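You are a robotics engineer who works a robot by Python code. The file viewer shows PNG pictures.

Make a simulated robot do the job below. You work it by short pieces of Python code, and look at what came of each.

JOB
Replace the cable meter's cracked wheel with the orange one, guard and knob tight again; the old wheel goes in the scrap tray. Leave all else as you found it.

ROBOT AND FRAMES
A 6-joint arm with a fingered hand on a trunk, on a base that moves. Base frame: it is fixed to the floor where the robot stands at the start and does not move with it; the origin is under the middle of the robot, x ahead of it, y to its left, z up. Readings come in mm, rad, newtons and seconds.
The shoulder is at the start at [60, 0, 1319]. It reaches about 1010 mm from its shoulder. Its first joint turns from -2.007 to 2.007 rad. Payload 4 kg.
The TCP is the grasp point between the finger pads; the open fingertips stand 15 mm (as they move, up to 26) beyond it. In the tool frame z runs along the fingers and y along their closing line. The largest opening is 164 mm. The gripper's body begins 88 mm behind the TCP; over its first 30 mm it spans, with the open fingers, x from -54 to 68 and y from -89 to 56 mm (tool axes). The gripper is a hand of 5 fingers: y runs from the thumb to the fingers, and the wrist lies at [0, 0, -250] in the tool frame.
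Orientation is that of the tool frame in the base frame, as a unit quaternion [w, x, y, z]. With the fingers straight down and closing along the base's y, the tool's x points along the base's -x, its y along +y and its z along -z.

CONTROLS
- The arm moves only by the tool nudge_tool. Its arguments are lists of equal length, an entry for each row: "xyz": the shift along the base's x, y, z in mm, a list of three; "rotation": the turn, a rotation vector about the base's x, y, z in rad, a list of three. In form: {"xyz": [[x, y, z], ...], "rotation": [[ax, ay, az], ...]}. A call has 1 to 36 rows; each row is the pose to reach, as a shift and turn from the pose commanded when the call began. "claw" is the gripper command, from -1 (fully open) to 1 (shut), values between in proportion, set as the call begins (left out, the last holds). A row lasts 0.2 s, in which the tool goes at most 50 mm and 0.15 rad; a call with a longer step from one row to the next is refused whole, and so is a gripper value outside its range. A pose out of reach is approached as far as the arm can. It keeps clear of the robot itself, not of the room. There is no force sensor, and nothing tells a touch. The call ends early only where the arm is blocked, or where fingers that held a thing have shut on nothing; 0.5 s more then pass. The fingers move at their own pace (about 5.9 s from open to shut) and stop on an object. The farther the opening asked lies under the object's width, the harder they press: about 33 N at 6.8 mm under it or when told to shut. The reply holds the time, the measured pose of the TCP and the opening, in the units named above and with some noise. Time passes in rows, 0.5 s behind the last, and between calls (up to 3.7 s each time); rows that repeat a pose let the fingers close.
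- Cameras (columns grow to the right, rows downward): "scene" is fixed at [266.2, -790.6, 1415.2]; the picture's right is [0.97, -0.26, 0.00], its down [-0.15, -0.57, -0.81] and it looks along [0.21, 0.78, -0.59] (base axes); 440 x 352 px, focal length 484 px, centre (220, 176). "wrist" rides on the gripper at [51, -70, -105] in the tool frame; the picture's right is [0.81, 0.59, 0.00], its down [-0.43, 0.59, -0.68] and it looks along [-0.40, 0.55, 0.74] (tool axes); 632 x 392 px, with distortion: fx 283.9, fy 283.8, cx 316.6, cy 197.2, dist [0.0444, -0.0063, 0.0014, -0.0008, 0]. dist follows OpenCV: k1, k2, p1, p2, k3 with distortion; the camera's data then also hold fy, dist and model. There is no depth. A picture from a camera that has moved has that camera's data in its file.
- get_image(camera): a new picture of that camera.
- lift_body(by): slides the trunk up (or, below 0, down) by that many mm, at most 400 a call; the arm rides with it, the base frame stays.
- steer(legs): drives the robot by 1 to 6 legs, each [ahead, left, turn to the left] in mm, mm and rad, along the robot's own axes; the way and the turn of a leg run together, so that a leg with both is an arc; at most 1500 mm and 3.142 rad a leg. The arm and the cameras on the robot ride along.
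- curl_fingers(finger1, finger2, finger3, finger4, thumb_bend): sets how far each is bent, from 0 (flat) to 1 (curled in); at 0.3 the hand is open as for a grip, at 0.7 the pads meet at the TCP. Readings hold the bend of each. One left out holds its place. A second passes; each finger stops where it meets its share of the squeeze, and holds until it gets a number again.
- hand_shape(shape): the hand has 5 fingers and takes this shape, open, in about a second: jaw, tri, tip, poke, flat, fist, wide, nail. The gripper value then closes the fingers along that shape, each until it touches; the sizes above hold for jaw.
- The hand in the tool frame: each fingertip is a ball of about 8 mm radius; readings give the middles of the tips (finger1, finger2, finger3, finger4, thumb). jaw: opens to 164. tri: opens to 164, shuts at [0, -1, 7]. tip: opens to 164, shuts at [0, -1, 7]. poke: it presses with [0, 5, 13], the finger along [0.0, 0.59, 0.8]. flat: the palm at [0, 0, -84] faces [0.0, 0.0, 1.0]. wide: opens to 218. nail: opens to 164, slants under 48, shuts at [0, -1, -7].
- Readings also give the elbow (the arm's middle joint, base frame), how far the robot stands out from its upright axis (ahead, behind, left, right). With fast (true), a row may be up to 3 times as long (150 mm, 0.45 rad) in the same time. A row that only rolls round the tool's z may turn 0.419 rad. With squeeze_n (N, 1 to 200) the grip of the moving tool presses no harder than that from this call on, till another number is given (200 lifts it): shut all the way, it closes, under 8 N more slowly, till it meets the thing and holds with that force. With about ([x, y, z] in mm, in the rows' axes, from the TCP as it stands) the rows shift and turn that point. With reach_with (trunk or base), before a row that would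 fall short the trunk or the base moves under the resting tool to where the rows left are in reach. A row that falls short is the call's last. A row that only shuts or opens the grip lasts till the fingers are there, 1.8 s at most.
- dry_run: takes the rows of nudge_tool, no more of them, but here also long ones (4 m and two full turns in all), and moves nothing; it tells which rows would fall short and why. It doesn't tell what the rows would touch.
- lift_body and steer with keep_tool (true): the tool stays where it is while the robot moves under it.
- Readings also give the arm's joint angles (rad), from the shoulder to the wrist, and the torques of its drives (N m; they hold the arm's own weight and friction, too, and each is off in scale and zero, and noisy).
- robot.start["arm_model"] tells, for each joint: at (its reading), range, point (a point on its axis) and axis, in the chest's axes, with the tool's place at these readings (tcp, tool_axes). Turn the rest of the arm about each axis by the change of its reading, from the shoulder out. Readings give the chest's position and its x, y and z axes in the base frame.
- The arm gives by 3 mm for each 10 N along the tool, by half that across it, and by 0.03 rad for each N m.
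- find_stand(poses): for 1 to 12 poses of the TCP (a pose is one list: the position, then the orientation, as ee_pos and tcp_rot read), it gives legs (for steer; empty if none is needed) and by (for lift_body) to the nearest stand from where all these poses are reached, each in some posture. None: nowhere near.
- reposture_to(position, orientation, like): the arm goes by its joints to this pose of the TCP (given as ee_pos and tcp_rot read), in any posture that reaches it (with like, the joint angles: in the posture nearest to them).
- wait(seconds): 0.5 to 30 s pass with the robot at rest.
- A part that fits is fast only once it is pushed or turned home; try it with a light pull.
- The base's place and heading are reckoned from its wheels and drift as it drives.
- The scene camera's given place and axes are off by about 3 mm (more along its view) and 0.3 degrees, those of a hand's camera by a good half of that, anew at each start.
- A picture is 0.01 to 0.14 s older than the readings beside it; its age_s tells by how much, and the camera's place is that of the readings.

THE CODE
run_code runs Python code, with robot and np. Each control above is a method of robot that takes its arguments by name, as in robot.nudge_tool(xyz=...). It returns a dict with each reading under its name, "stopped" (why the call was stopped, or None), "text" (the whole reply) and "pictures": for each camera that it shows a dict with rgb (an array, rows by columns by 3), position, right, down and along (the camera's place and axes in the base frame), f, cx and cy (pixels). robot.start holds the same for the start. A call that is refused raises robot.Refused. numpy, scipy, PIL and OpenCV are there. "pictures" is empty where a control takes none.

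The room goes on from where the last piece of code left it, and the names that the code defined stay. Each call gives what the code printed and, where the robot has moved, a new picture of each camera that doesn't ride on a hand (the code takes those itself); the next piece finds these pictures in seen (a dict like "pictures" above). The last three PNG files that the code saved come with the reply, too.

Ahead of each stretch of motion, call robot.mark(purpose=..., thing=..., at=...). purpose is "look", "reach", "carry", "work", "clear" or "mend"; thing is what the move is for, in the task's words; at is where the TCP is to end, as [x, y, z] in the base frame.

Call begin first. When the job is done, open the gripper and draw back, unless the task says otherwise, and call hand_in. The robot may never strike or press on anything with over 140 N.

Request:
begin()

```text
The code runs in /workdir/runs/start0.
time_s: 0.0
ee_pos: [200.8, -426.5, 1000.5]
tcp_rot: [-0.001, 0.0, 1.0, 0.0]
grip_width: 164.3
shape: jaw
bend: [0.3, 0.3, 0.3, 0.3, 0.3]
fingertips: [[85.0, -28.0, 6.2], [52.7, 73.2, 7.5], [-53.2, 72.9, 7.2], [-85.5, -28.0, 6.9], [0.3, -90.1, 7.7]]
joint angles: [1.251, 0.583, 0.0, 2.077, 0.0, 0.482, -2.822]
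joint torques: [-0.23, -27.21, 0.22, -5.02, -0.14, -0.01, -0.04]
elbow: [131.0, -216.6, 1591.5]
trunk travel left (down, up): [-847.0, 143.0]
robot x, y, heading: [-2.0, -1.1, -0.001]
stands out: [308.0, 344.0, 308.0, 526.0]
chest position: [0.6, -1.9, 1318.6]
chest axes: [[1.0, 0.0, -0.0003], [0.0, 1.0, 0.0009], [0.0003, -0.0009, 1.0]]
at 0 s; pictures: scene
```

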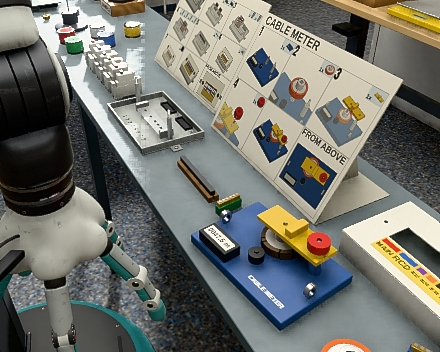

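```python
from PIL import Image
import cv2
print(robot.start.keys())
print(robot.start['arm_model'])
print(robot.start['text'])
def save(p,name,s=2,crop=None):
    im=Image.fromarray(p['rgb'])
    if crop: im=im.crop(crop)
    im=im.resize((int(im.width*s),int(im.height*s)),Image.LANCZOS); im.save(name)
r=robot.get_image(camera='scene'); S0=r['pictures']['scene']
r=robot.get_image(camera='wrist'); W0=r['pictures']['wrist']
save(S0,'s0.png',3); save(W0,'w0.png',2)
for p in (S0,W0): print({k:v for k,v in p.items() if k!='rgb'})
```

```text
dict_keys(['stopped', 'text', 'time_s', 'ee_pos', 'tcp_rot', 'grip_width', 'shape', 'bend', 'fingertips', 'joint angles', 'joint torques', 'elbow', 'trunk travel left (down, up)', 'robot x, y, heading', 'stands out', 'chest position', 'chest axes', 'pictures', 'arm_model'])
{'at': [1.25227, 0.58277, 0.0, 2.07712, -0.00017, 0.48171, -2.8229], 'range': [[-1.95477, 1.95477], [-0.31416, 2.70526], [0.0, 0.0], [0.03491, 2.56563], [-2.86234, 2.86234], [-1.41372, 1.41372], [-3.00197, 3.00197]], 'point': [[59.7, 1.1, -99.7], [59.7, 1.2, 0.3], [77.9, -54.0, 88.8], [130.6, -213.8, 273.6], [160.2, -303.6, 177.1], [200.1, -424.8, -66.3], [200.2, -424.8, -136.3]], 'axis': [[0.0003, -0.0009, -1.0], [0.9497, 0.3132, 0.0], [0.0, 0.0, 0.0], [0.9497, 0.3132, 0.0], [0.1453, -0.4408, -0.8858], [0.9496, 0.3134, -0.0001], [0.0002, -0.001, -1.0]], 'slides': [False, False, False, False, False, False, False], 'tcp': [200.2, -425.0, -316.3], 'tool_axes': [[-1.0, 0.0, -0.0002], [0.0, 1.0, -0.001], [0.0002, -0.001, -1.0]]}
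time_s: 0.0
ee_pos: [200.8, -426.5, 1000.5]
tcp_rot: [-0.001, 0.0, 1.0, 0.0]
grip_width: 164.3
shape: jaw
bend: [0.3, 0.3, 0.3, 0.3, 0.3]
fingertips: [[85.0, -28.0, 6.2], [52.7, 73.2, 7.5], [-53.2, 72.9, 7.2], [-85.5, -28.0, 6.9], [0.3, -90.1, 7.7]]
joint angles: [1.251, 0.583, 0.0, 2.077, 0.0, 0.482, -2.822]
joint torques: [-0.23, -27.21, 0.22, -5.02, -0.14, -0.01, -0.04]
elbow: [131.0, -216.6, 1591.5]
trunk travel left (down, up): [-847.0, 143.0]
robot x, y, heading: [-2.0, -1.1, -0.001]
stands out: [308.0, 344.0, 308.0, 526.0]
chest position: [0.6, -1.9, 1318.6]
chest axes: [[1.0, 0.0, -0.0003], [0.0, 1.0, 0.0009], [0.0003, -0.0009, 1.0]]
{'position': array([ 266.2, -790.6, 1415.2]), 'right': array([ 0.966 , -0.2586,  0.    ]), 'down': array([-0.1515, -0.5659, -0.8104]), 'along': array([ 0.2096,  0.7829, -0.5858]), 'f': 483.6, 'cx': 220.0, 'cy': 176.0, 'age_s': 0.016}
{'position': array([ 149.2, -496.8, 1105.4]), 'right': array([-0.8087,  0.5882,  0.0019]), 'down': array([0.4329, 0.593 , 0.6789]), 'along': array([ 0.3982,  0.5499, -0.7343]), 'f': 283.9, 'cx': 316.6, 'cy': 197.2, 'fy': 283.8, 'dist': array([ 0.0444, -0.0063,  0.0014, -0.0008,  0.    ]), 'model': 'radial', 'age_s': 0.021}
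at 0 s; pictures: s0.png, w0.png
```

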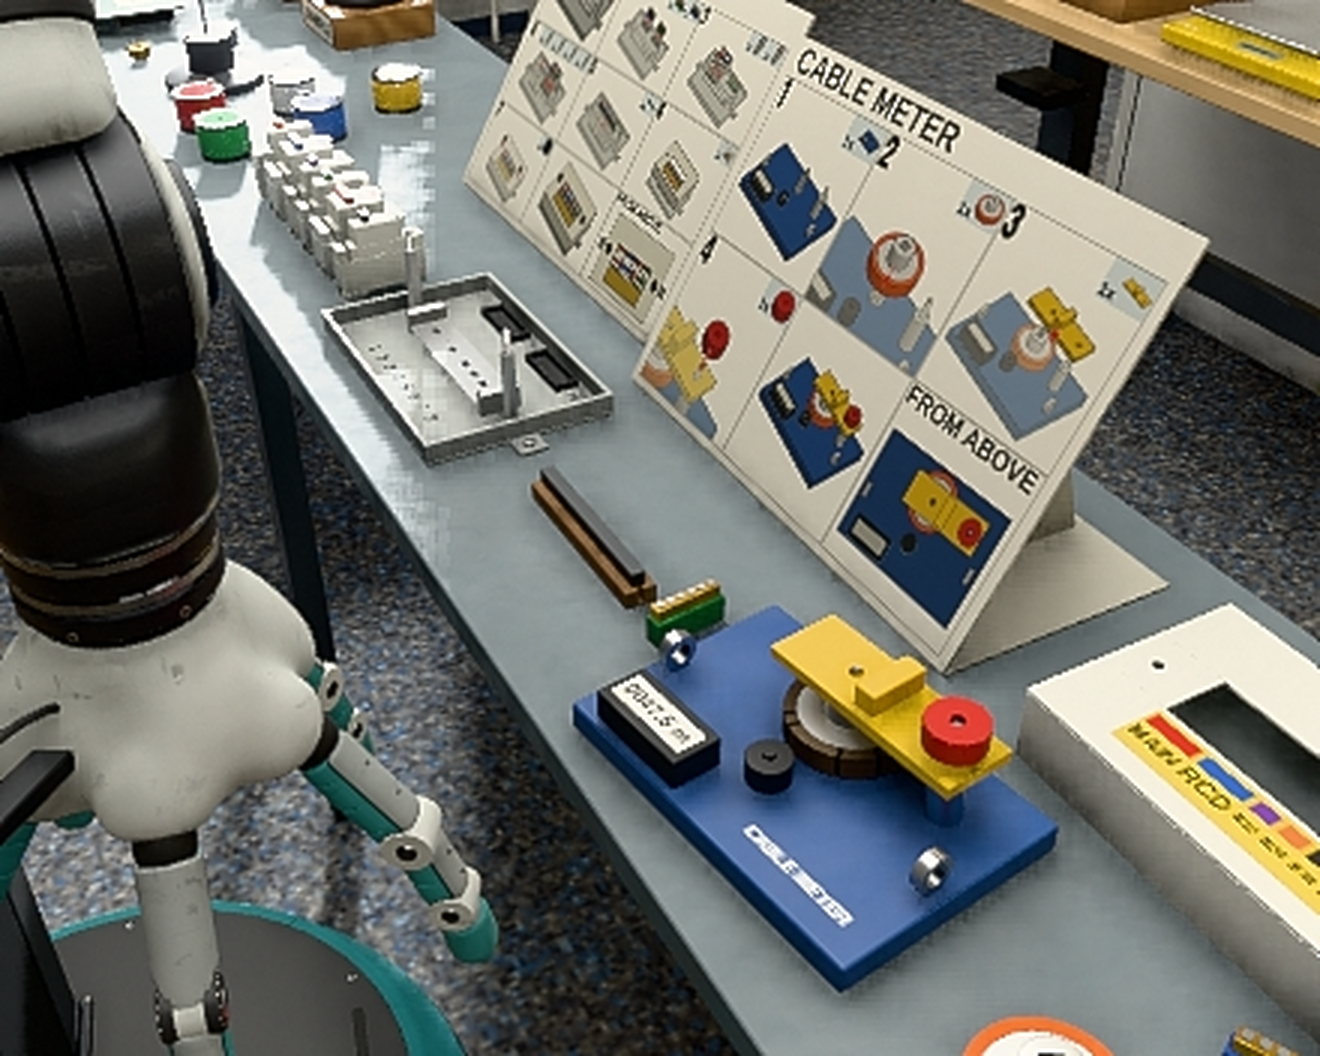

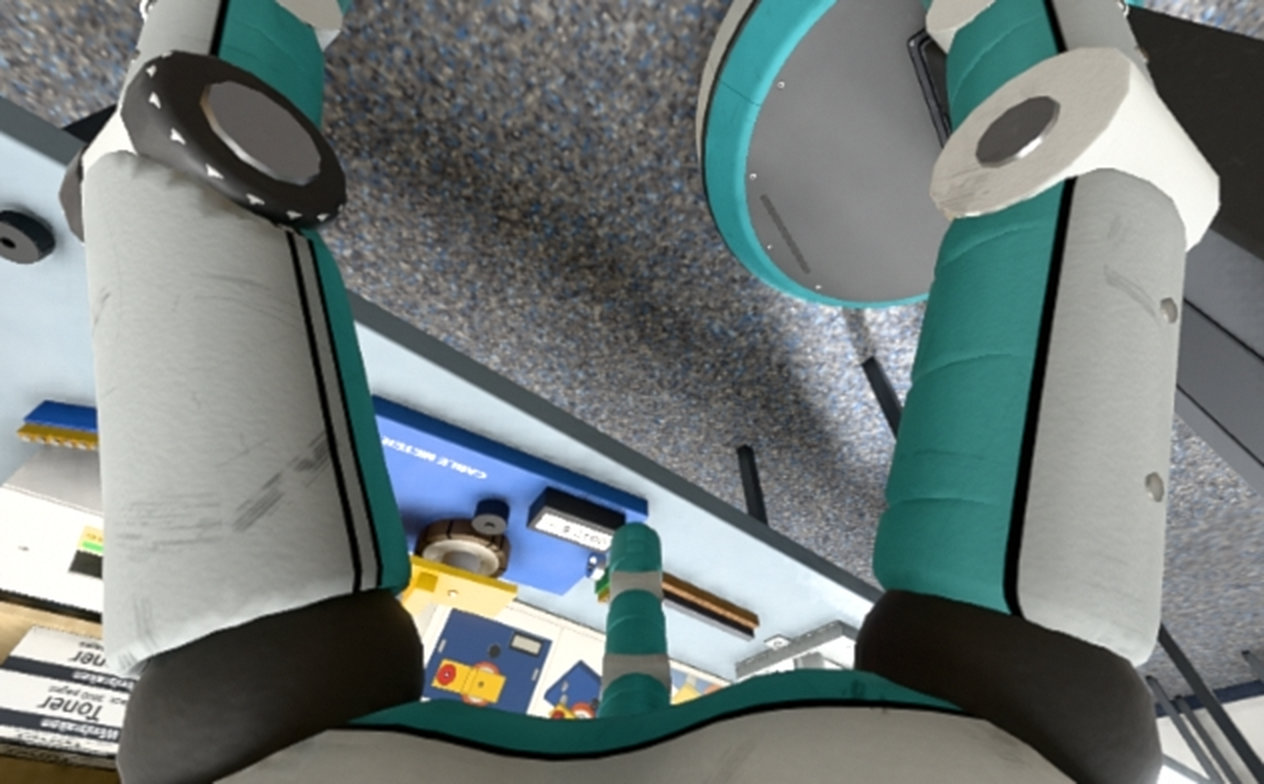

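```python
def avg(cam,n=8):
    ps=[robot.get_image(camera=cam)['pictures'][cam] for _ in range(n)]
    p=dict(ps[-1]); p['rgb']=np.mean([q['rgb'].astype(float) for q in ps],0).round().astype(np.uint8)
    for k in ('position','right','down','along'): p[k]=np.mean([q[k] for q in ps],0)
    return p
S0=avg('scene'); W0=avg('wrist')
save(S0,'a.png',6,(200,5,410,230)); save(S0,'b.png',7,(180,190,370,352)); save(W0,'c.png',6,(170,180,400,370))
```

```text
at 0 s; pictures: a.png, b.png, c.png
```

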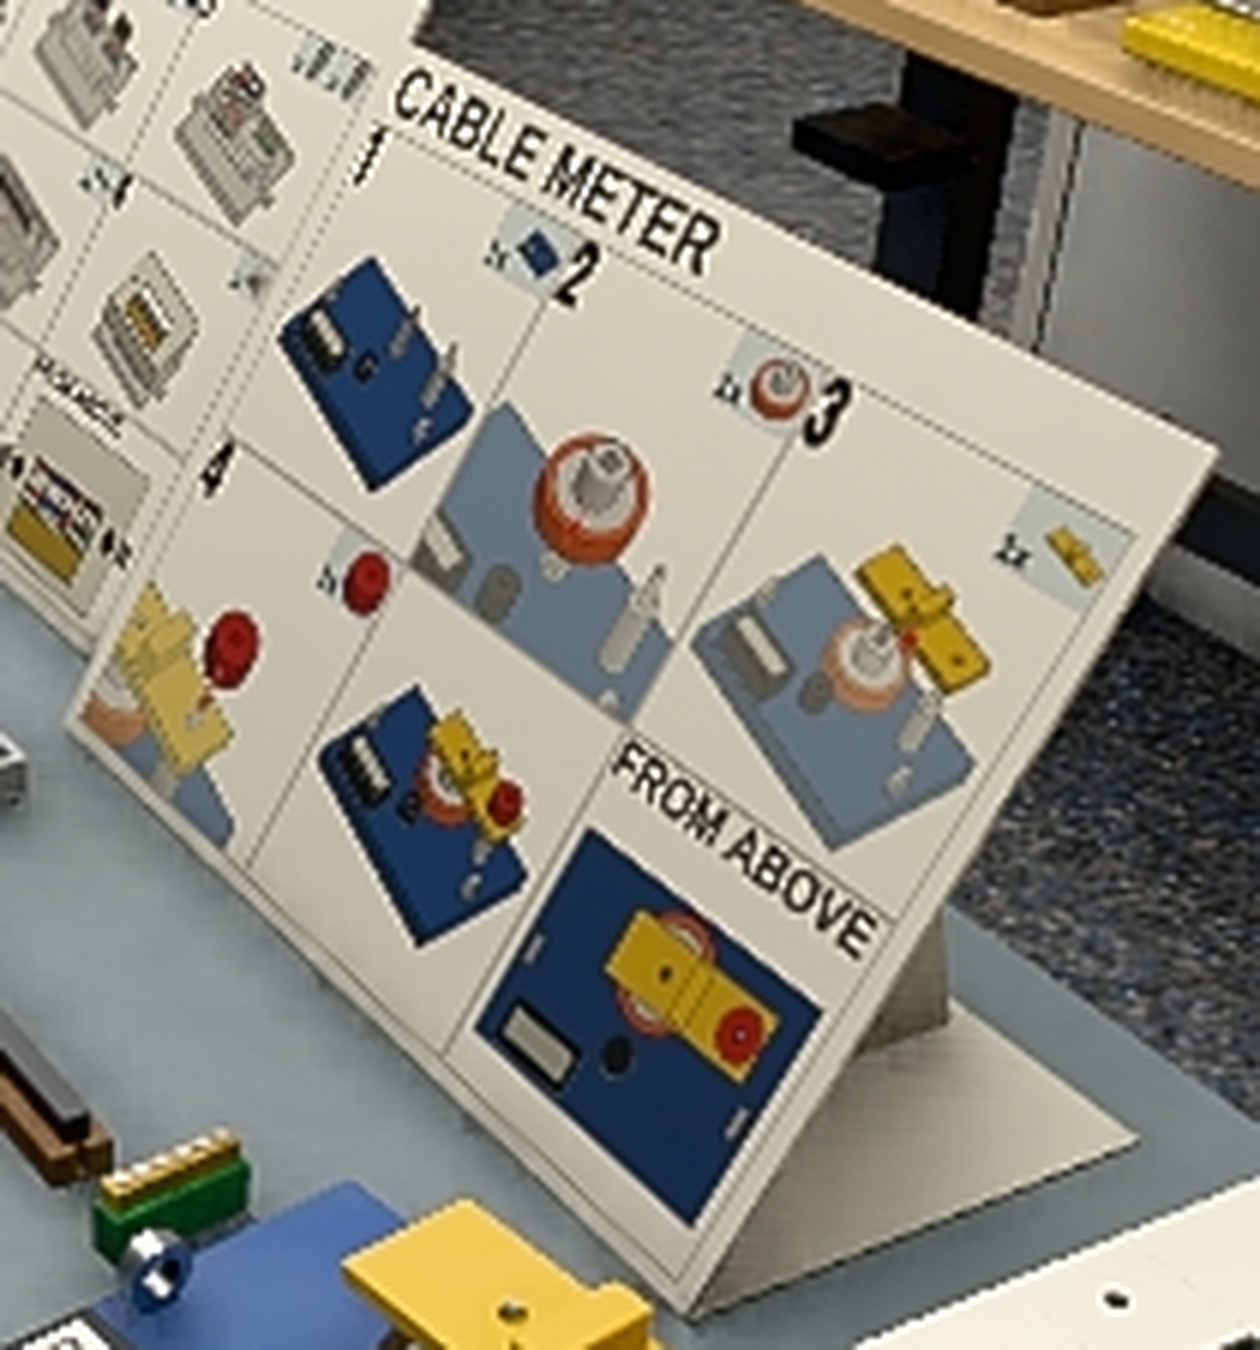

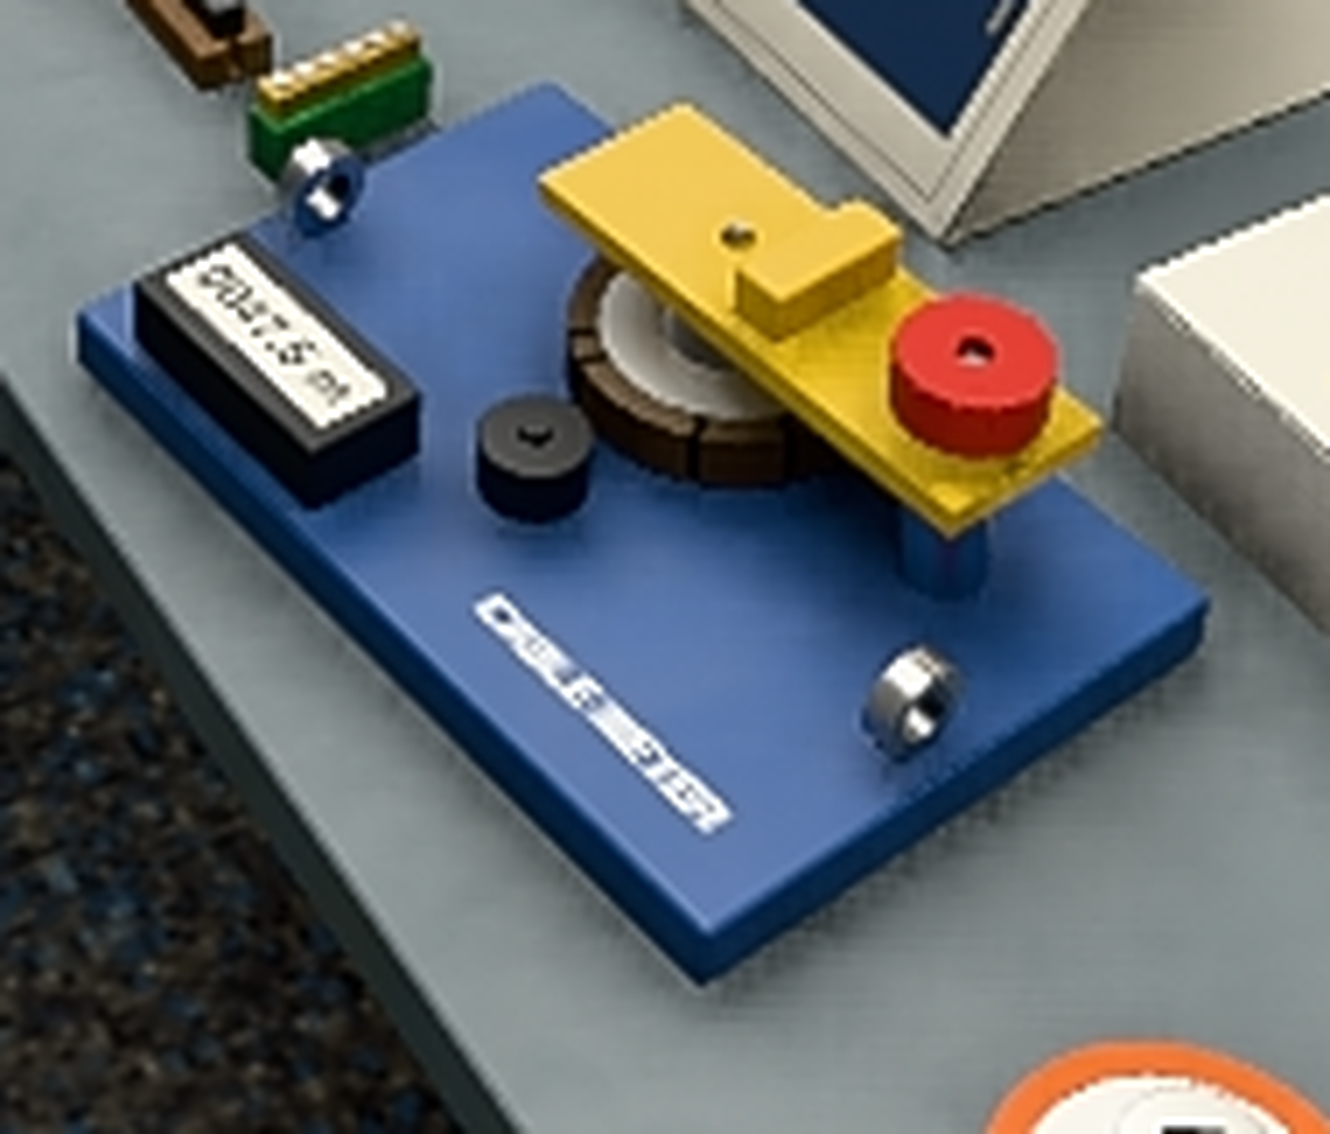

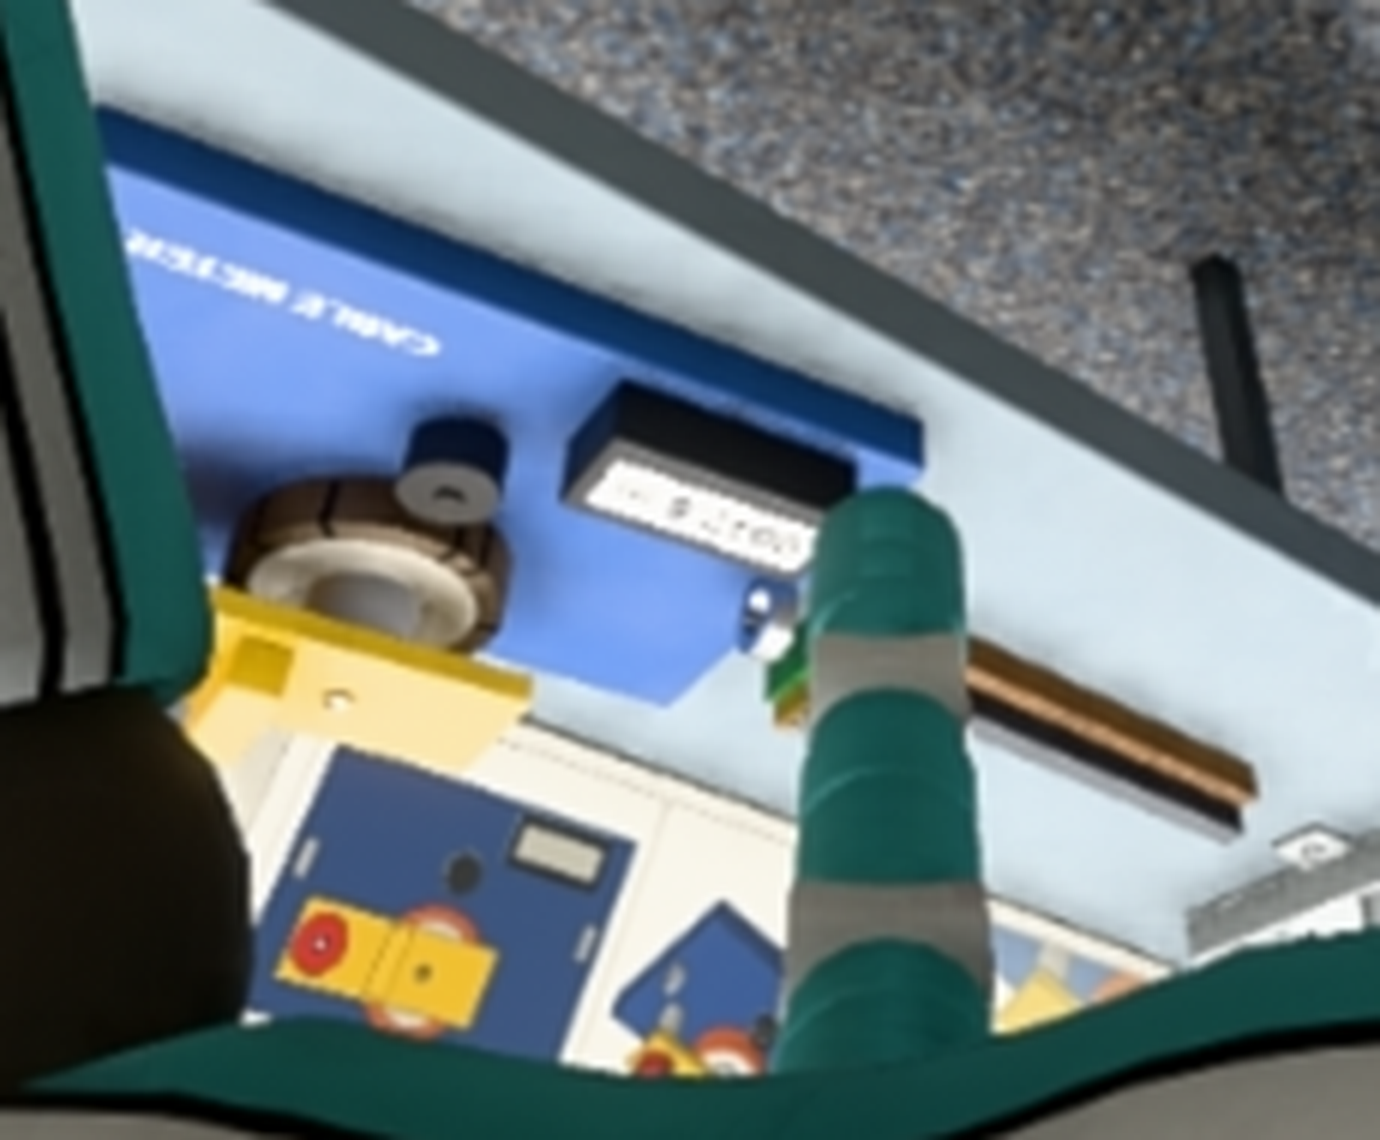

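```python
from scipy.spatial.transform import Rotation as R
np.set_printoptions(precision=2,suppress=True,linewidth=150)
def Kof(p): return np.array([[p['f'],0,p['cx']],[0,p.get('fy',p['f']),p['cy']],[0,0,1.]])
def Aof(p): return np.array([p['right'],p['down'],p['along']],float)
def ray(p,uv):
    d=p.get('dist',np.zeros(5))
    x=cv2.undistortPoints(np.array([[uv]],float),Kof(p),np.array(d,float))[0,0]
    v=Aof(p).T@np.array([x[0],x[1],1.]); return np.array(p['position'],float),v/np.linalg.norm(v)
def proj(p,X):
    X=np.atleast_2d(np.array(X,float)); c=(X-p['position'])@Aof(p).T
    return cv2.projectPoints(c,np.zeros(3),np.zeros(3),Kof(p),np.array(p.get('dist',np.zeros(5)),float))[0][:,0]
def onz(p,uv,z):
    o,v=ray(p,uv); return o+v*(z-o[2])/v[2]
def tri(*obs):
    A=np.zeros((3,3));b=np.zeros(3)
    for p,uv in obs:
        o,v=ray(p,uv); M=np.eye(3)-np.outer(v,v); A+=M; b+=M@o
    X=np.linalg.solve(A,b)
    return X,[ (proj(p,X)[0]-uv).round(1) for p,uv in obs]
sb=lambda x,y:np.array([180+x/7,190+y/7]); wc=lambda x,y:np.array([170+x/6,180+y/6])
for n,a,b in [('base NL top',(78,312),(924,470)),('base NL bot',(80,360),(921,421)),('base FL top',(548,82),(668,706)),('hole',(738,234),(340,698)),('guard NL',(540,178),(532,697)),('roller',(535,432),(448,495)),('disp',(314,455),(612,437)),('disp2',(420,395),(562,500))]:
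    print(n,*tri((S0,sb(*a)),(W0,wc(*b))))
```

```text
base NL top [ 383.93 -149.67  812.45] [array([0.3, 0.8]), array([0.5, 0.7])]
base NL bot [ 383.65 -150.83  796.12] [array([0.3, 0.9]), array([0.5, 0.9])]
base FL top [531.82 -92.16 814.  ] [array([0.2, 0.5]), array([0.3, 0.4])]
hole [ 534.51 -221.15  865.75] [array([0.3, 0.9]), array([0.4, 0.9])]
guard NL [ 495.95 -185.51  862.74] [array([0.3, 0.9]), array([0.5, 0.9])]
roller [ 475.73 -245.14  836.56] [array([0.2, 1. ]), array([0.4, 1. ])]
disp [ 422.76 -238.14  836.16] [array([0.2, 0.9]), array([0.4, 0.9])]
disp2 [ 453.19 -224.72  835.78] [array([0.2, 0.8]), array([0.4, 0.8])]
at 0 s; pictures: none, as the robot has not moved
```

```python
for n,a,z in [('base NR',(708,937),813),('base FR',(1210,600),813),('g NL',(540,178),864),('g FL',(685,102),864),('g FR',(1102,420),864),('g NR',(950,522),864),('hole',(738,234),864),('rib b1',(738,312),864),('rib b2',(778,342),864),('rib b3',(898,270),864),('rib t1',(738,268),879),('rib t2',(780,299),879),('rib t3',(900,232),879),('rib t4',(860,200),879),('knob c',(975,350),884),('knob l',(892,355),884),('knob r',(1058,350),884),('edge',(0,370),798),('edge',(530,1134),798),('sheet corner',(948,245),798),('box',(1115,430),798),('box',(1330,635),798),('orange',(1180,1134),825)]:
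    print(n,onz(S0,sb(*a),z))
print(onz(W0,(12,118),810))
def topview(p,z,x0,x1,y0,y1,s=2,grid=50):
    xs=np.arange(x1,x0,-1/s); ys=np.arange(y1,y0,-1/s)
    Y,X=np.meshgrid(ys,xs); P=np.stack([X,Y,np.full_like(X,z)],-1).reshape(-1,3)
    c=(P-p['position'])@Aof(p).T
    x=c[:,0]/c[:,2];y=c[:,1]/c[:,2]; k1,k2,p1,p2,k3=p.get('dist',np.zeros(5)); r2=x*x+y*y
    f=1+k1*r2+k2*r2*r2; xd=x*f+2*p1*x*y+p2*(r2+2*x*x); yd=y*f+p1*(r2+2*y*y)+2*p2*x*y
    u=xd*p['f']+p['cx']-.5; v=yd*p.get('fy',p['f'])+p['cy']-.5
    bad=(c[:,2]<1)|(r2>3); u[bad]=-10
    im=cv2.remap(p['rgb'],u.reshape(X.shape).astype(np.float32),v.reshape(X.shape).astype(np.float32),cv2.INTER_CUBIC)
    if grid:
        for gx in np.arange(np.ceil(x0/grid)*grid,x1,grid):
            j=int((x1-gx)*s); im[j:j+1,::4]=(255,0,255); cv2.putText(im,str(int(gx)),(2,j-2),0,.45,(255,0,255),1)
        for gy in np.arange(np.ceil(y0/grid)*grid,y1,grid):
            j=int((y1-gy)*s); im[::4,j:j+1]=(255,0,255); cv2.putText(im,str(int(gy)),(j+2,12),0,.45,(255,0,255),1)
    return im
Image.fromarray(topview(S0,798,300,900,-800,100,1.4)).save('a.png')
Image.fromarray(topview(W0,798,300,900,-800,100,1.4)).save('b.png')
```

```text
base NR [ 472.39 -373.62  813.  ]
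base FR [ 621.13 -314.56  813.  ]
g NL [ 495.72 -184.42  864.  ]
g FL [ 541.26 -165.6   864.  ]
g FR [ 593.11 -298.65  864.  ]
g NR [ 546.25 -319.09  864.  ]
hole [ 535.83 -216.92  864.  ]
rib b1 [ 525.66 -243.09  864.  ]
rib b2 [ 530.99 -255.22  864.  ]
rib b3 [ 568.41 -239.18  864.  ]
rib t1 [ 524.11 -243.8   879.  ]
rib t2 [ 529.65 -256.37  879.  ]
rib t3 [ 566.04 -241.84  879.  ]
rib t4 [ 561.39 -228.59  879.  ]
knob c [ 563.49 -288.63  884.  ]
knob l [ 544.69 -285.28  884.  ]
knob r [ 581.65 -293.49  884.  ]
edge [ 362.39 -148.44  798.  ]
edge [ 424.44 -399.67  798.  ]
sheet corner [ 621.85 -167.28  798.  ]
box [ 633.86 -243.9   798.  ]
box [ 652.46 -320.24  798.  ]
orange [ 541.81 -450.05  825.  ]
[ 506.96 -565.67  810.  ]
at 0 s; pictures: a.png, b.png
```

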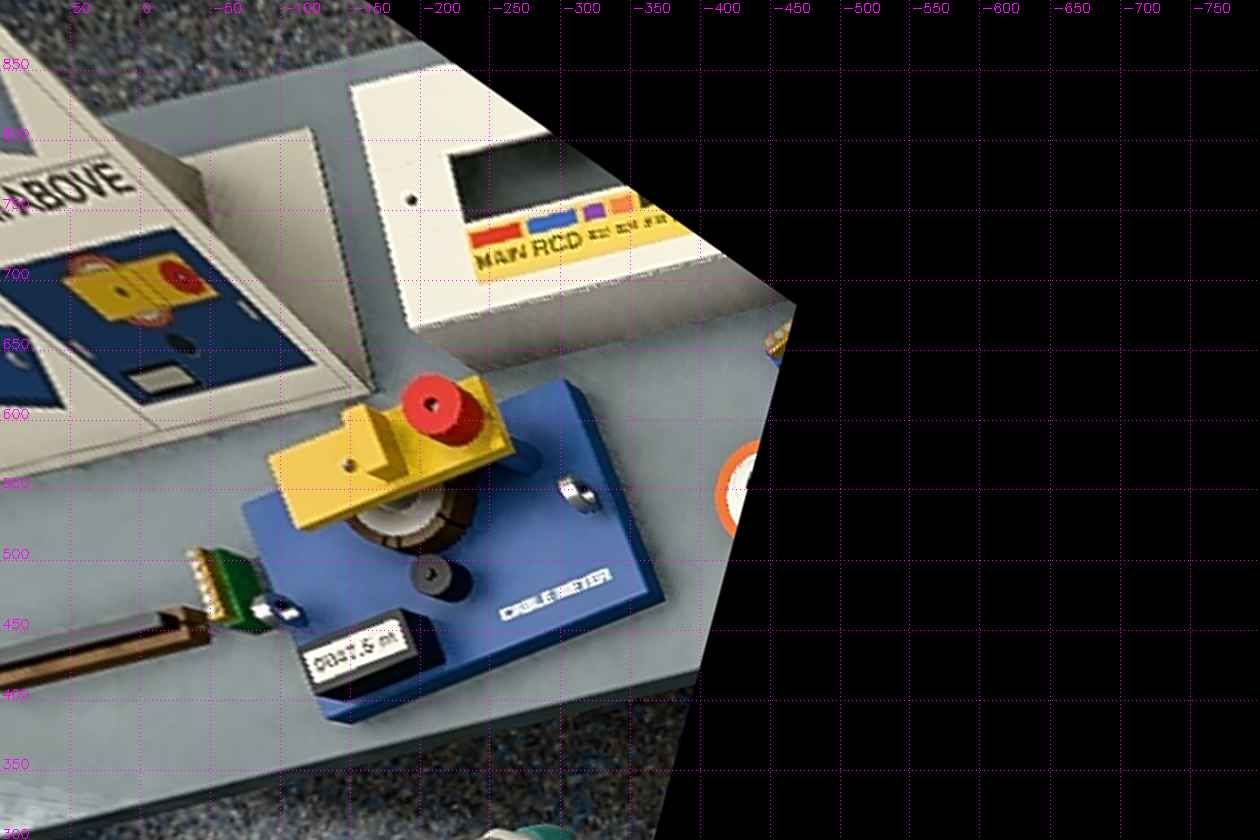

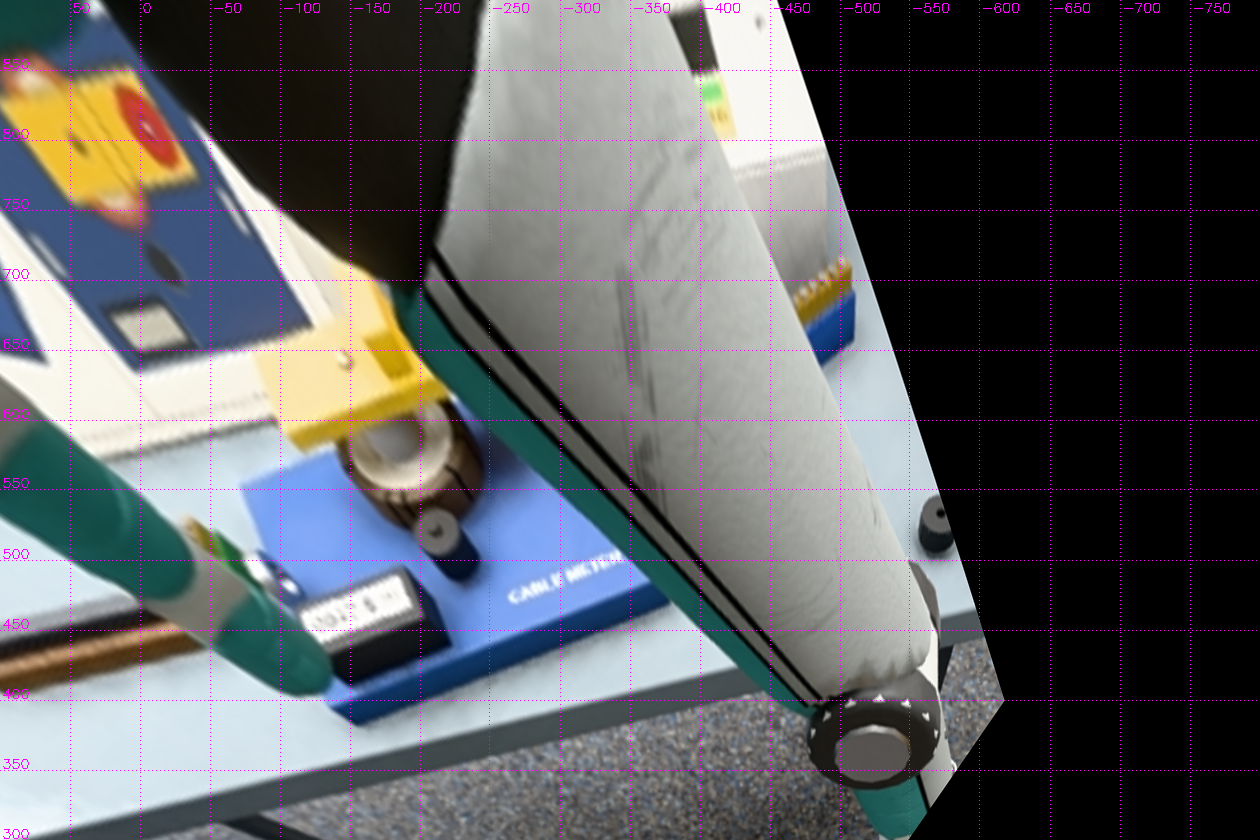

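```python
R0=R.from_quat([0,1,0,0])
def rot_of(q): return R.from_quat([q[1],q[2],q[3],q[0]])
def state(n=6):
    rs=[robot.get_image(camera='scene') for _ in range(n)]
    return rs
rs=state(6)
print(rs[0].keys())
for r in rs: print(r.get('time_s'),r.get('ee_pos'),r.get('tcp_rot'),r.get('joint torques'))
p0=np.array([200.8,-426.5,1000.5])
pts=[np.array([420,-380,1030.]),np.array([563,-289,980.])]
xyz=[];rot=[]
for t in np.linspace(0,1,9)[1:]: xyz.append((t*(pts[0]-p0)).tolist()); rot.append([0,0,-1.95*t])
for t in np.linspace(0,1,11)[1:]: xyz.append((pts[0]-p0+t*(pts[1]-pts[0])).tolist()); rot.append([0,0,-1.95-3.0*t])
print(robot.dry_run(xyz=xyz,rotation=rot)['text'])
```

```text
dict_keys(['stopped', 'text', 'taken', 'pictures'])
None None None None
None None None None
None None None None
None None None None
None None None None
None None None None
every row is in reach
fingertips at the last pose, as now bent (base frame): [[570.0, -378.0, 974.0], [479.0, -323.0, 974.0], [504.0, -220.0, 974.0], [610.0, -212.0, 974.0], [650.0, -310.0, 974.0]]
at 0 s; pictures: scene
```

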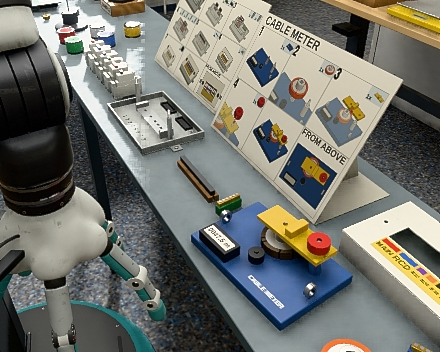

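```python
from scipy.interpolate import PchipInterpolator
CMD=np.array([200.8,-426.5,1000.5,0.0])   # x,y,z,yaw as commanded
LOG=[]
def yaw_of(r):
    v=(rot_of(r['tcp_rot'])*(R.from_rotvec([0,0,CMD[3]])*R0).inv()).as_rotvec(); return v
def show(r):
    print('t',r['time_s'],'stopped',r['stopped'],'pos',r['ee_pos'],'cmd',CMD,'roterr',yaw_of(r).round(4).tolist(),'w',r['grip_width'])
    print(' q',r['joint angles'],'tau',r['joint torques']); print(' bend',r['bend'],'tips',r['fingertips'],'base',r['robot x, y, heading'],'chest',r['chest position'])
def rows(wps,v=40,w=0.14,ease=True,minrows=1):
    P=np.vstack([CMD]+[np.array(x,float) for x in wps])
    d=np.maximum(np.linalg.norm(np.diff(P[:,:3],axis=0),axis=1)/v,np.abs(np.diff(P[:,3]))/w); d=np.maximum(d,1e-3)
    s=np.r_[0,np.cumsum(d)]; f=PchipInterpolator(s,P) 
    n=max(minrows,int(np.ceil(s[-1])))
    while True:
        if ease and n>=4:
            k=np.ones(n); k[0]=k[-1]=.5; t=np.cumsum(k)/k.sum()
        else: t=np.arange(1,n+1)/n
        Q=f(np.r_[0,t]*s[-1]); D=np.diff(Q,axis=0)
        if np.linalg.norm(D[:,:3],axis=1).max()<=min(49.5,v*1.25) and np.abs(D[:,3]).max()<=w*1.05: return Q[1:]
        n+=1
def send(Q,quiet=False,**kw):
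    global CMD,LAST
    D=np.array(Q)-CMD
    r=robot.nudge_tool(xyz=D[:,:3].tolist(),rotation=[[0,0,float(a)] for a in D[:,3]],**kw)
    CMD=np.array(Q[-1],float); LAST=r; LOG.append((CMD.copy(),{k:v for k,v in r.items() if k!='pictures'}))
    if not quiet or r['stopped']: show(r)
    if r['stopped']: print(r['text'])
    return r
def go(*wps,v=40,w=0.14,minrows=1,**kw): return send(rows(wps,v,w,minrows=minrows),**kw)
robot.mark(purpose='reach',thing='knob',at=[563,-289,880])
try:
    r=go([420,-380,1030,-1.95],w=0.3)
except robot.Refused as e:
    print(e); r=go([420,-380,1030,-1.95])
print(r['pictures'].keys())
W1=avg('wrist',4); save(W1,'a.png',2)
Image.fromarray(topview(W1,798,300,1000,-1200,-200,1.2)).save('b.png')
```

```text
row 2 steps farther than a row can; nothing moved
t 4.2 stopped None pos [418.7, -378.6, 1030.3] cmd [ 420.   -380.   1030.     -1.95] roterr [0.0044, 0.0006, 0.0022] w 164.3
 q [0.815, 0.644, 0.0, 1.838, 0.005, 0.663, -0.442] tau [-0.52, -30.27, 0.77, -6.09, -0.09, -0.08, -0.01]
 bend [0.3, 0.3, 0.3, 0.3, 0.3] tips [[85.0, -28.0, 6.2], [52.7, 73.2, 7.5], [-53.2, 72.9, 7.2], [-85.5, -28.0, 6.9], [0.3, -90.1, 7.7]] base [-2.0, -1.1, -0.001] chest [1.5, -0.7, 1318.1]
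dict_keys([])
at 4 s; pictures: scene, a.png, b.png
```

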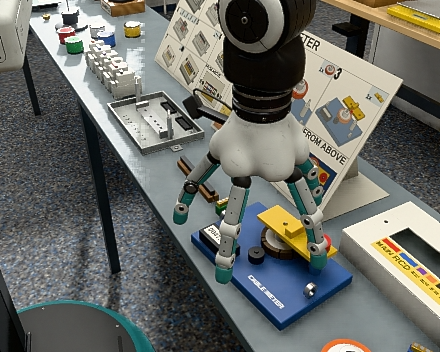

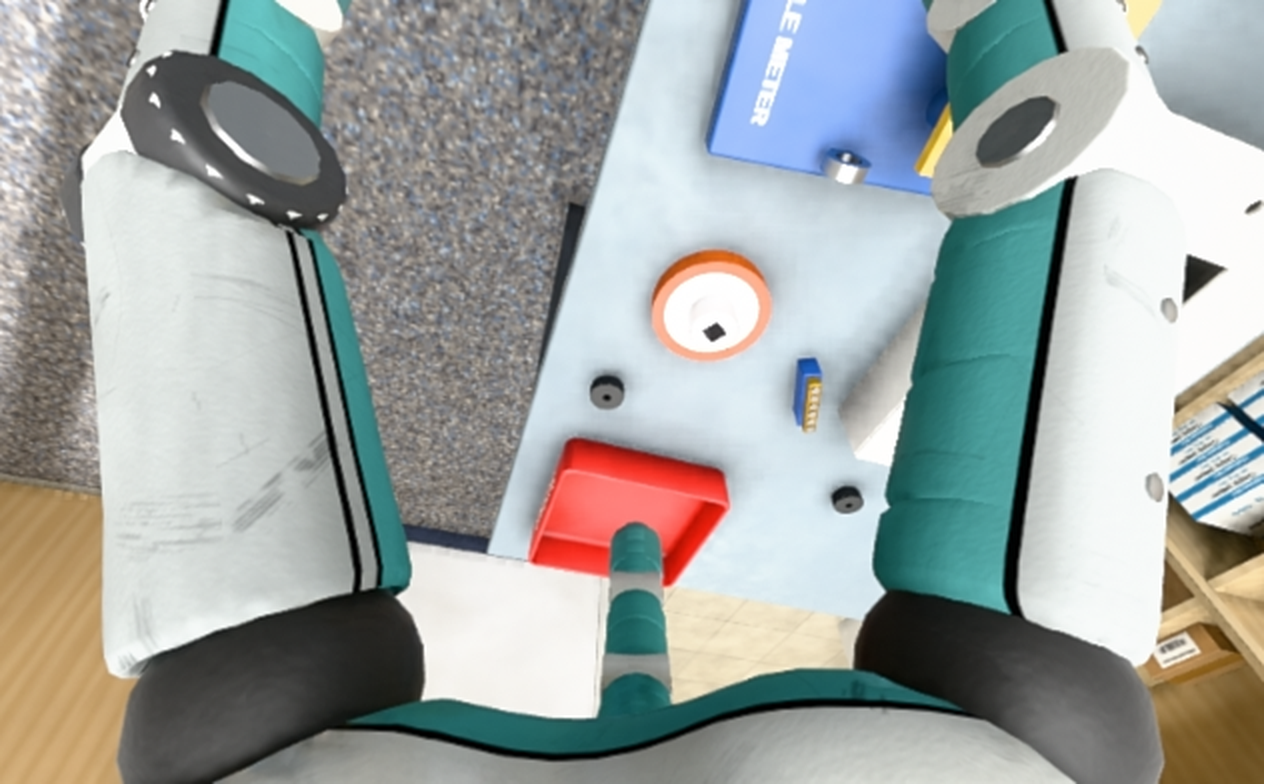

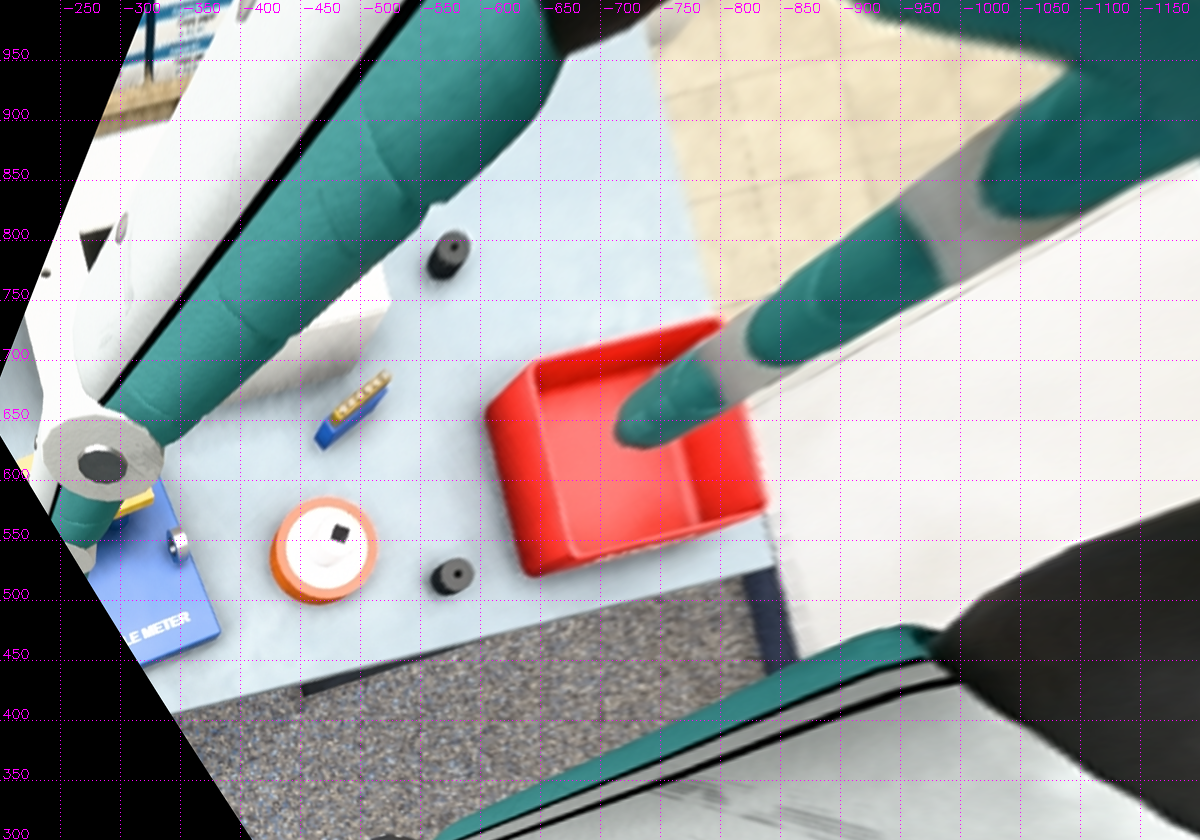

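```python
W1=avg('wrist',10)
def savec(p,name,s,crop,gamma=1):
    a=p['rgb'].astype(float)/255; a=(a**gamma*255).astype(np.uint8)
    save(dict(rgb=a),name,s,crop)
savec(W1,'a.png',14,(318,118,394,188),3); savec(W1,'b.png',7,(240,170,440,310)); savec(W1,'c.png',8,(345,0,490,115),1.5)
```

```text
at 4 s; pictures: a.png, b.png, c.png
```

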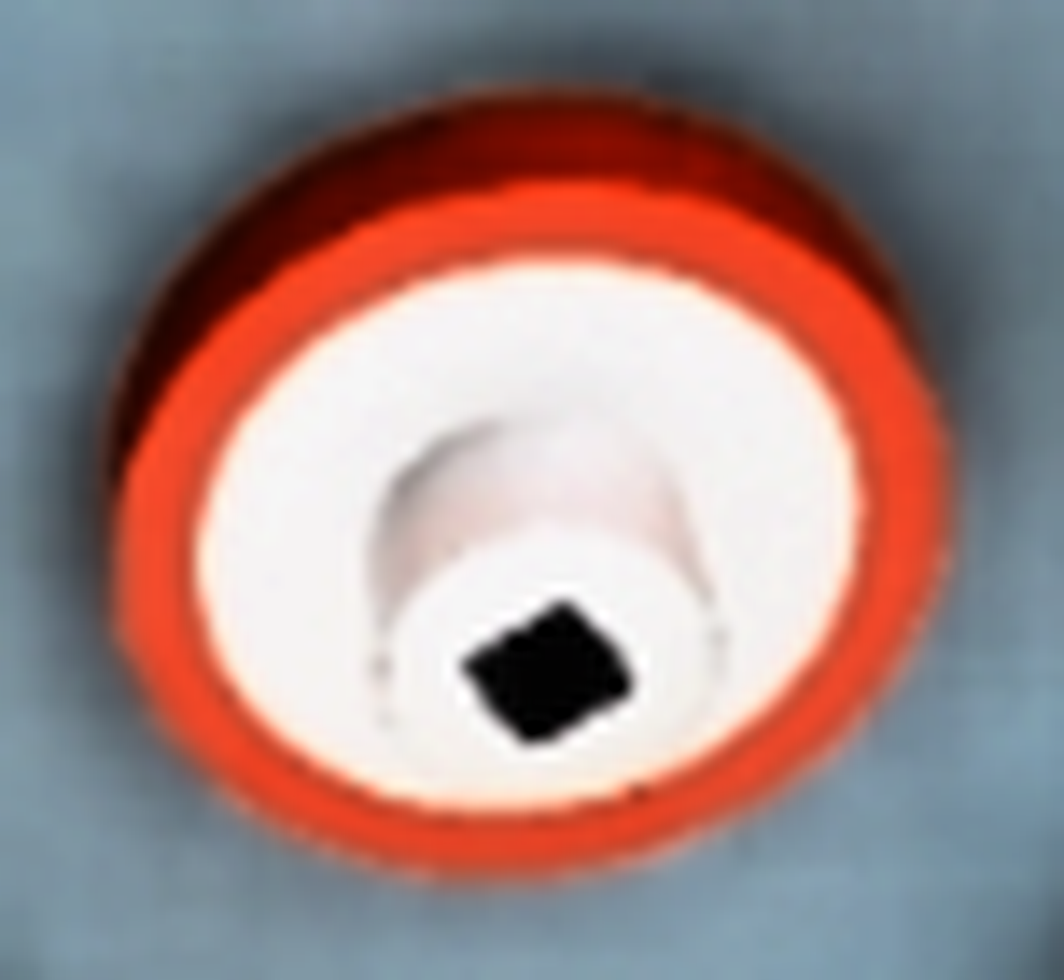

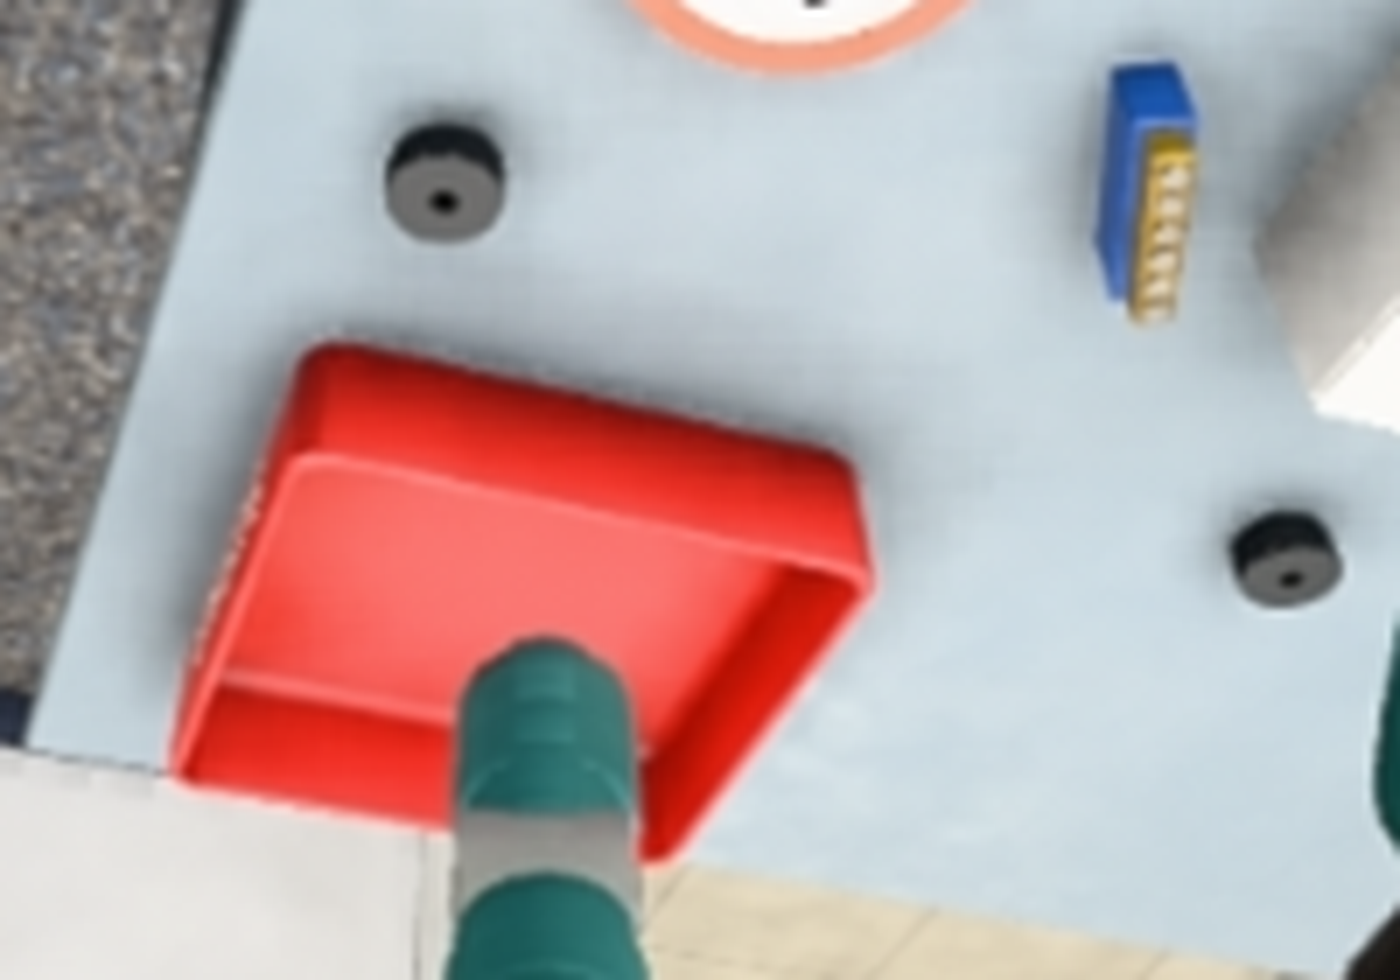

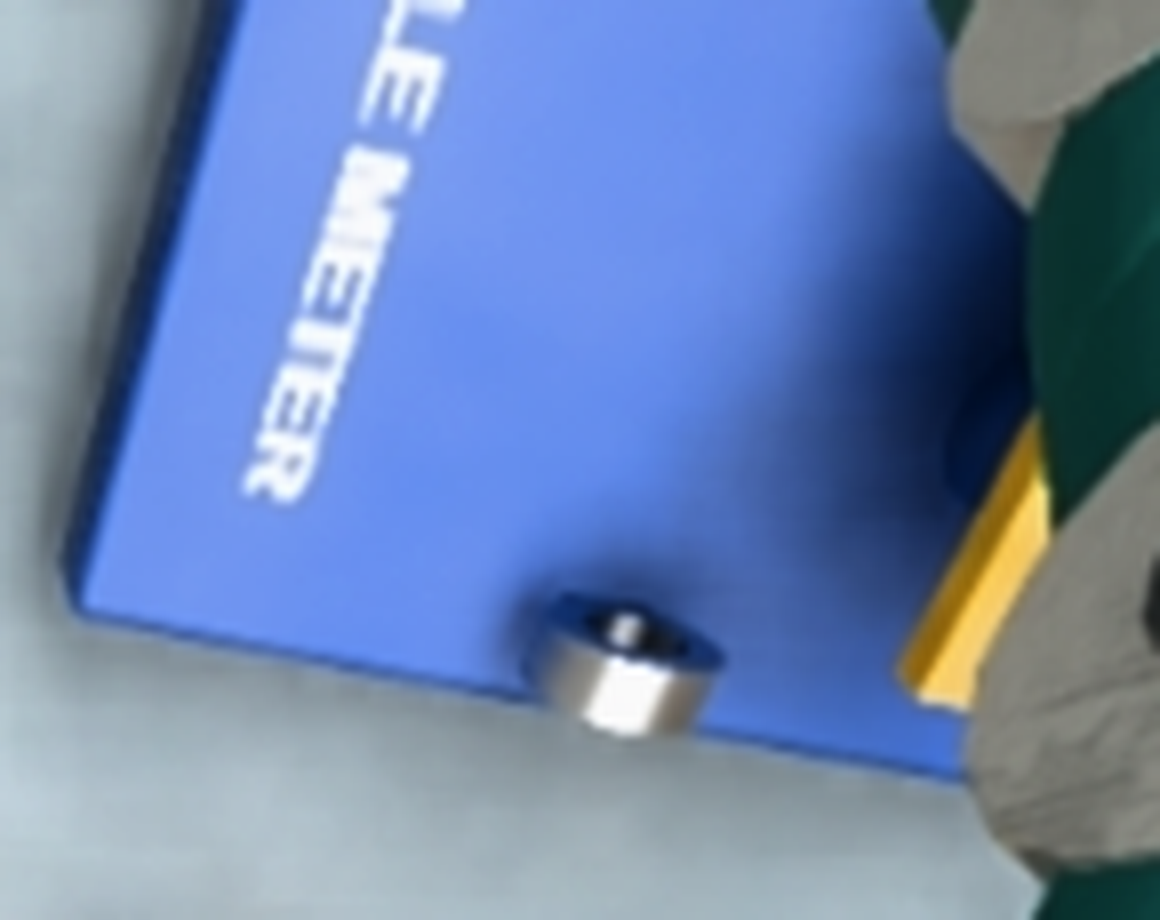

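```python
r=go([548,-298,960,-3.5])
ps=[robot.get_image(camera='wrist')['pictures']['wrist'] for _ in range(5)]
for p in ps: print(p['position'],p['along'].round(4).tolist())
W2=avg('wrist',10); S2=avg('scene',6); save(W2,'a.png',2)
```

```text
t 6.9 stopped None pos [547.5, -296.5, 961.6] cmd [ 548.  -298.   960.    -3.5] roterr [0.0, 0.0, -0.0034] w 164.3
 q [0.55, 0.878, 0.0, 1.623, 0.003, 0.637, 1.382] tau [-0.87, -33.84, 0.74, -5.9, 0.01, -0.07, -0.08]
 bend [0.3, 0.3, 0.3, 0.3, 0.3] tips [[85.0, -28.0, 6.2], [52.7, 73.2, 7.5], [-53.2, 72.9, 7.2], [-85.5, -28.0, 6.9], [0.3, -90.1, 7.7]] base [-2.0, -1.1, -0.001] chest [3.1, -0.7, 1317.7]
[ 618.2 -250.8 1065.7] [-0.5668, -0.3695, -0.7364]
[ 618.2 -250.8 1065.7] [-0.5668, -0.3695, -0.7364]
[ 618.2 -250.8 1065.7] [-0.5668, -0.3695, -0.7364]
[ 618.2 -250.8 1065.7] [-0.5668, -0.3695, -0.7364]
[ 618.2 -250.8 1065.7] [-0.5668, -0.3695, -0.7364]
at 7 s; pictures: scene, a.png
```

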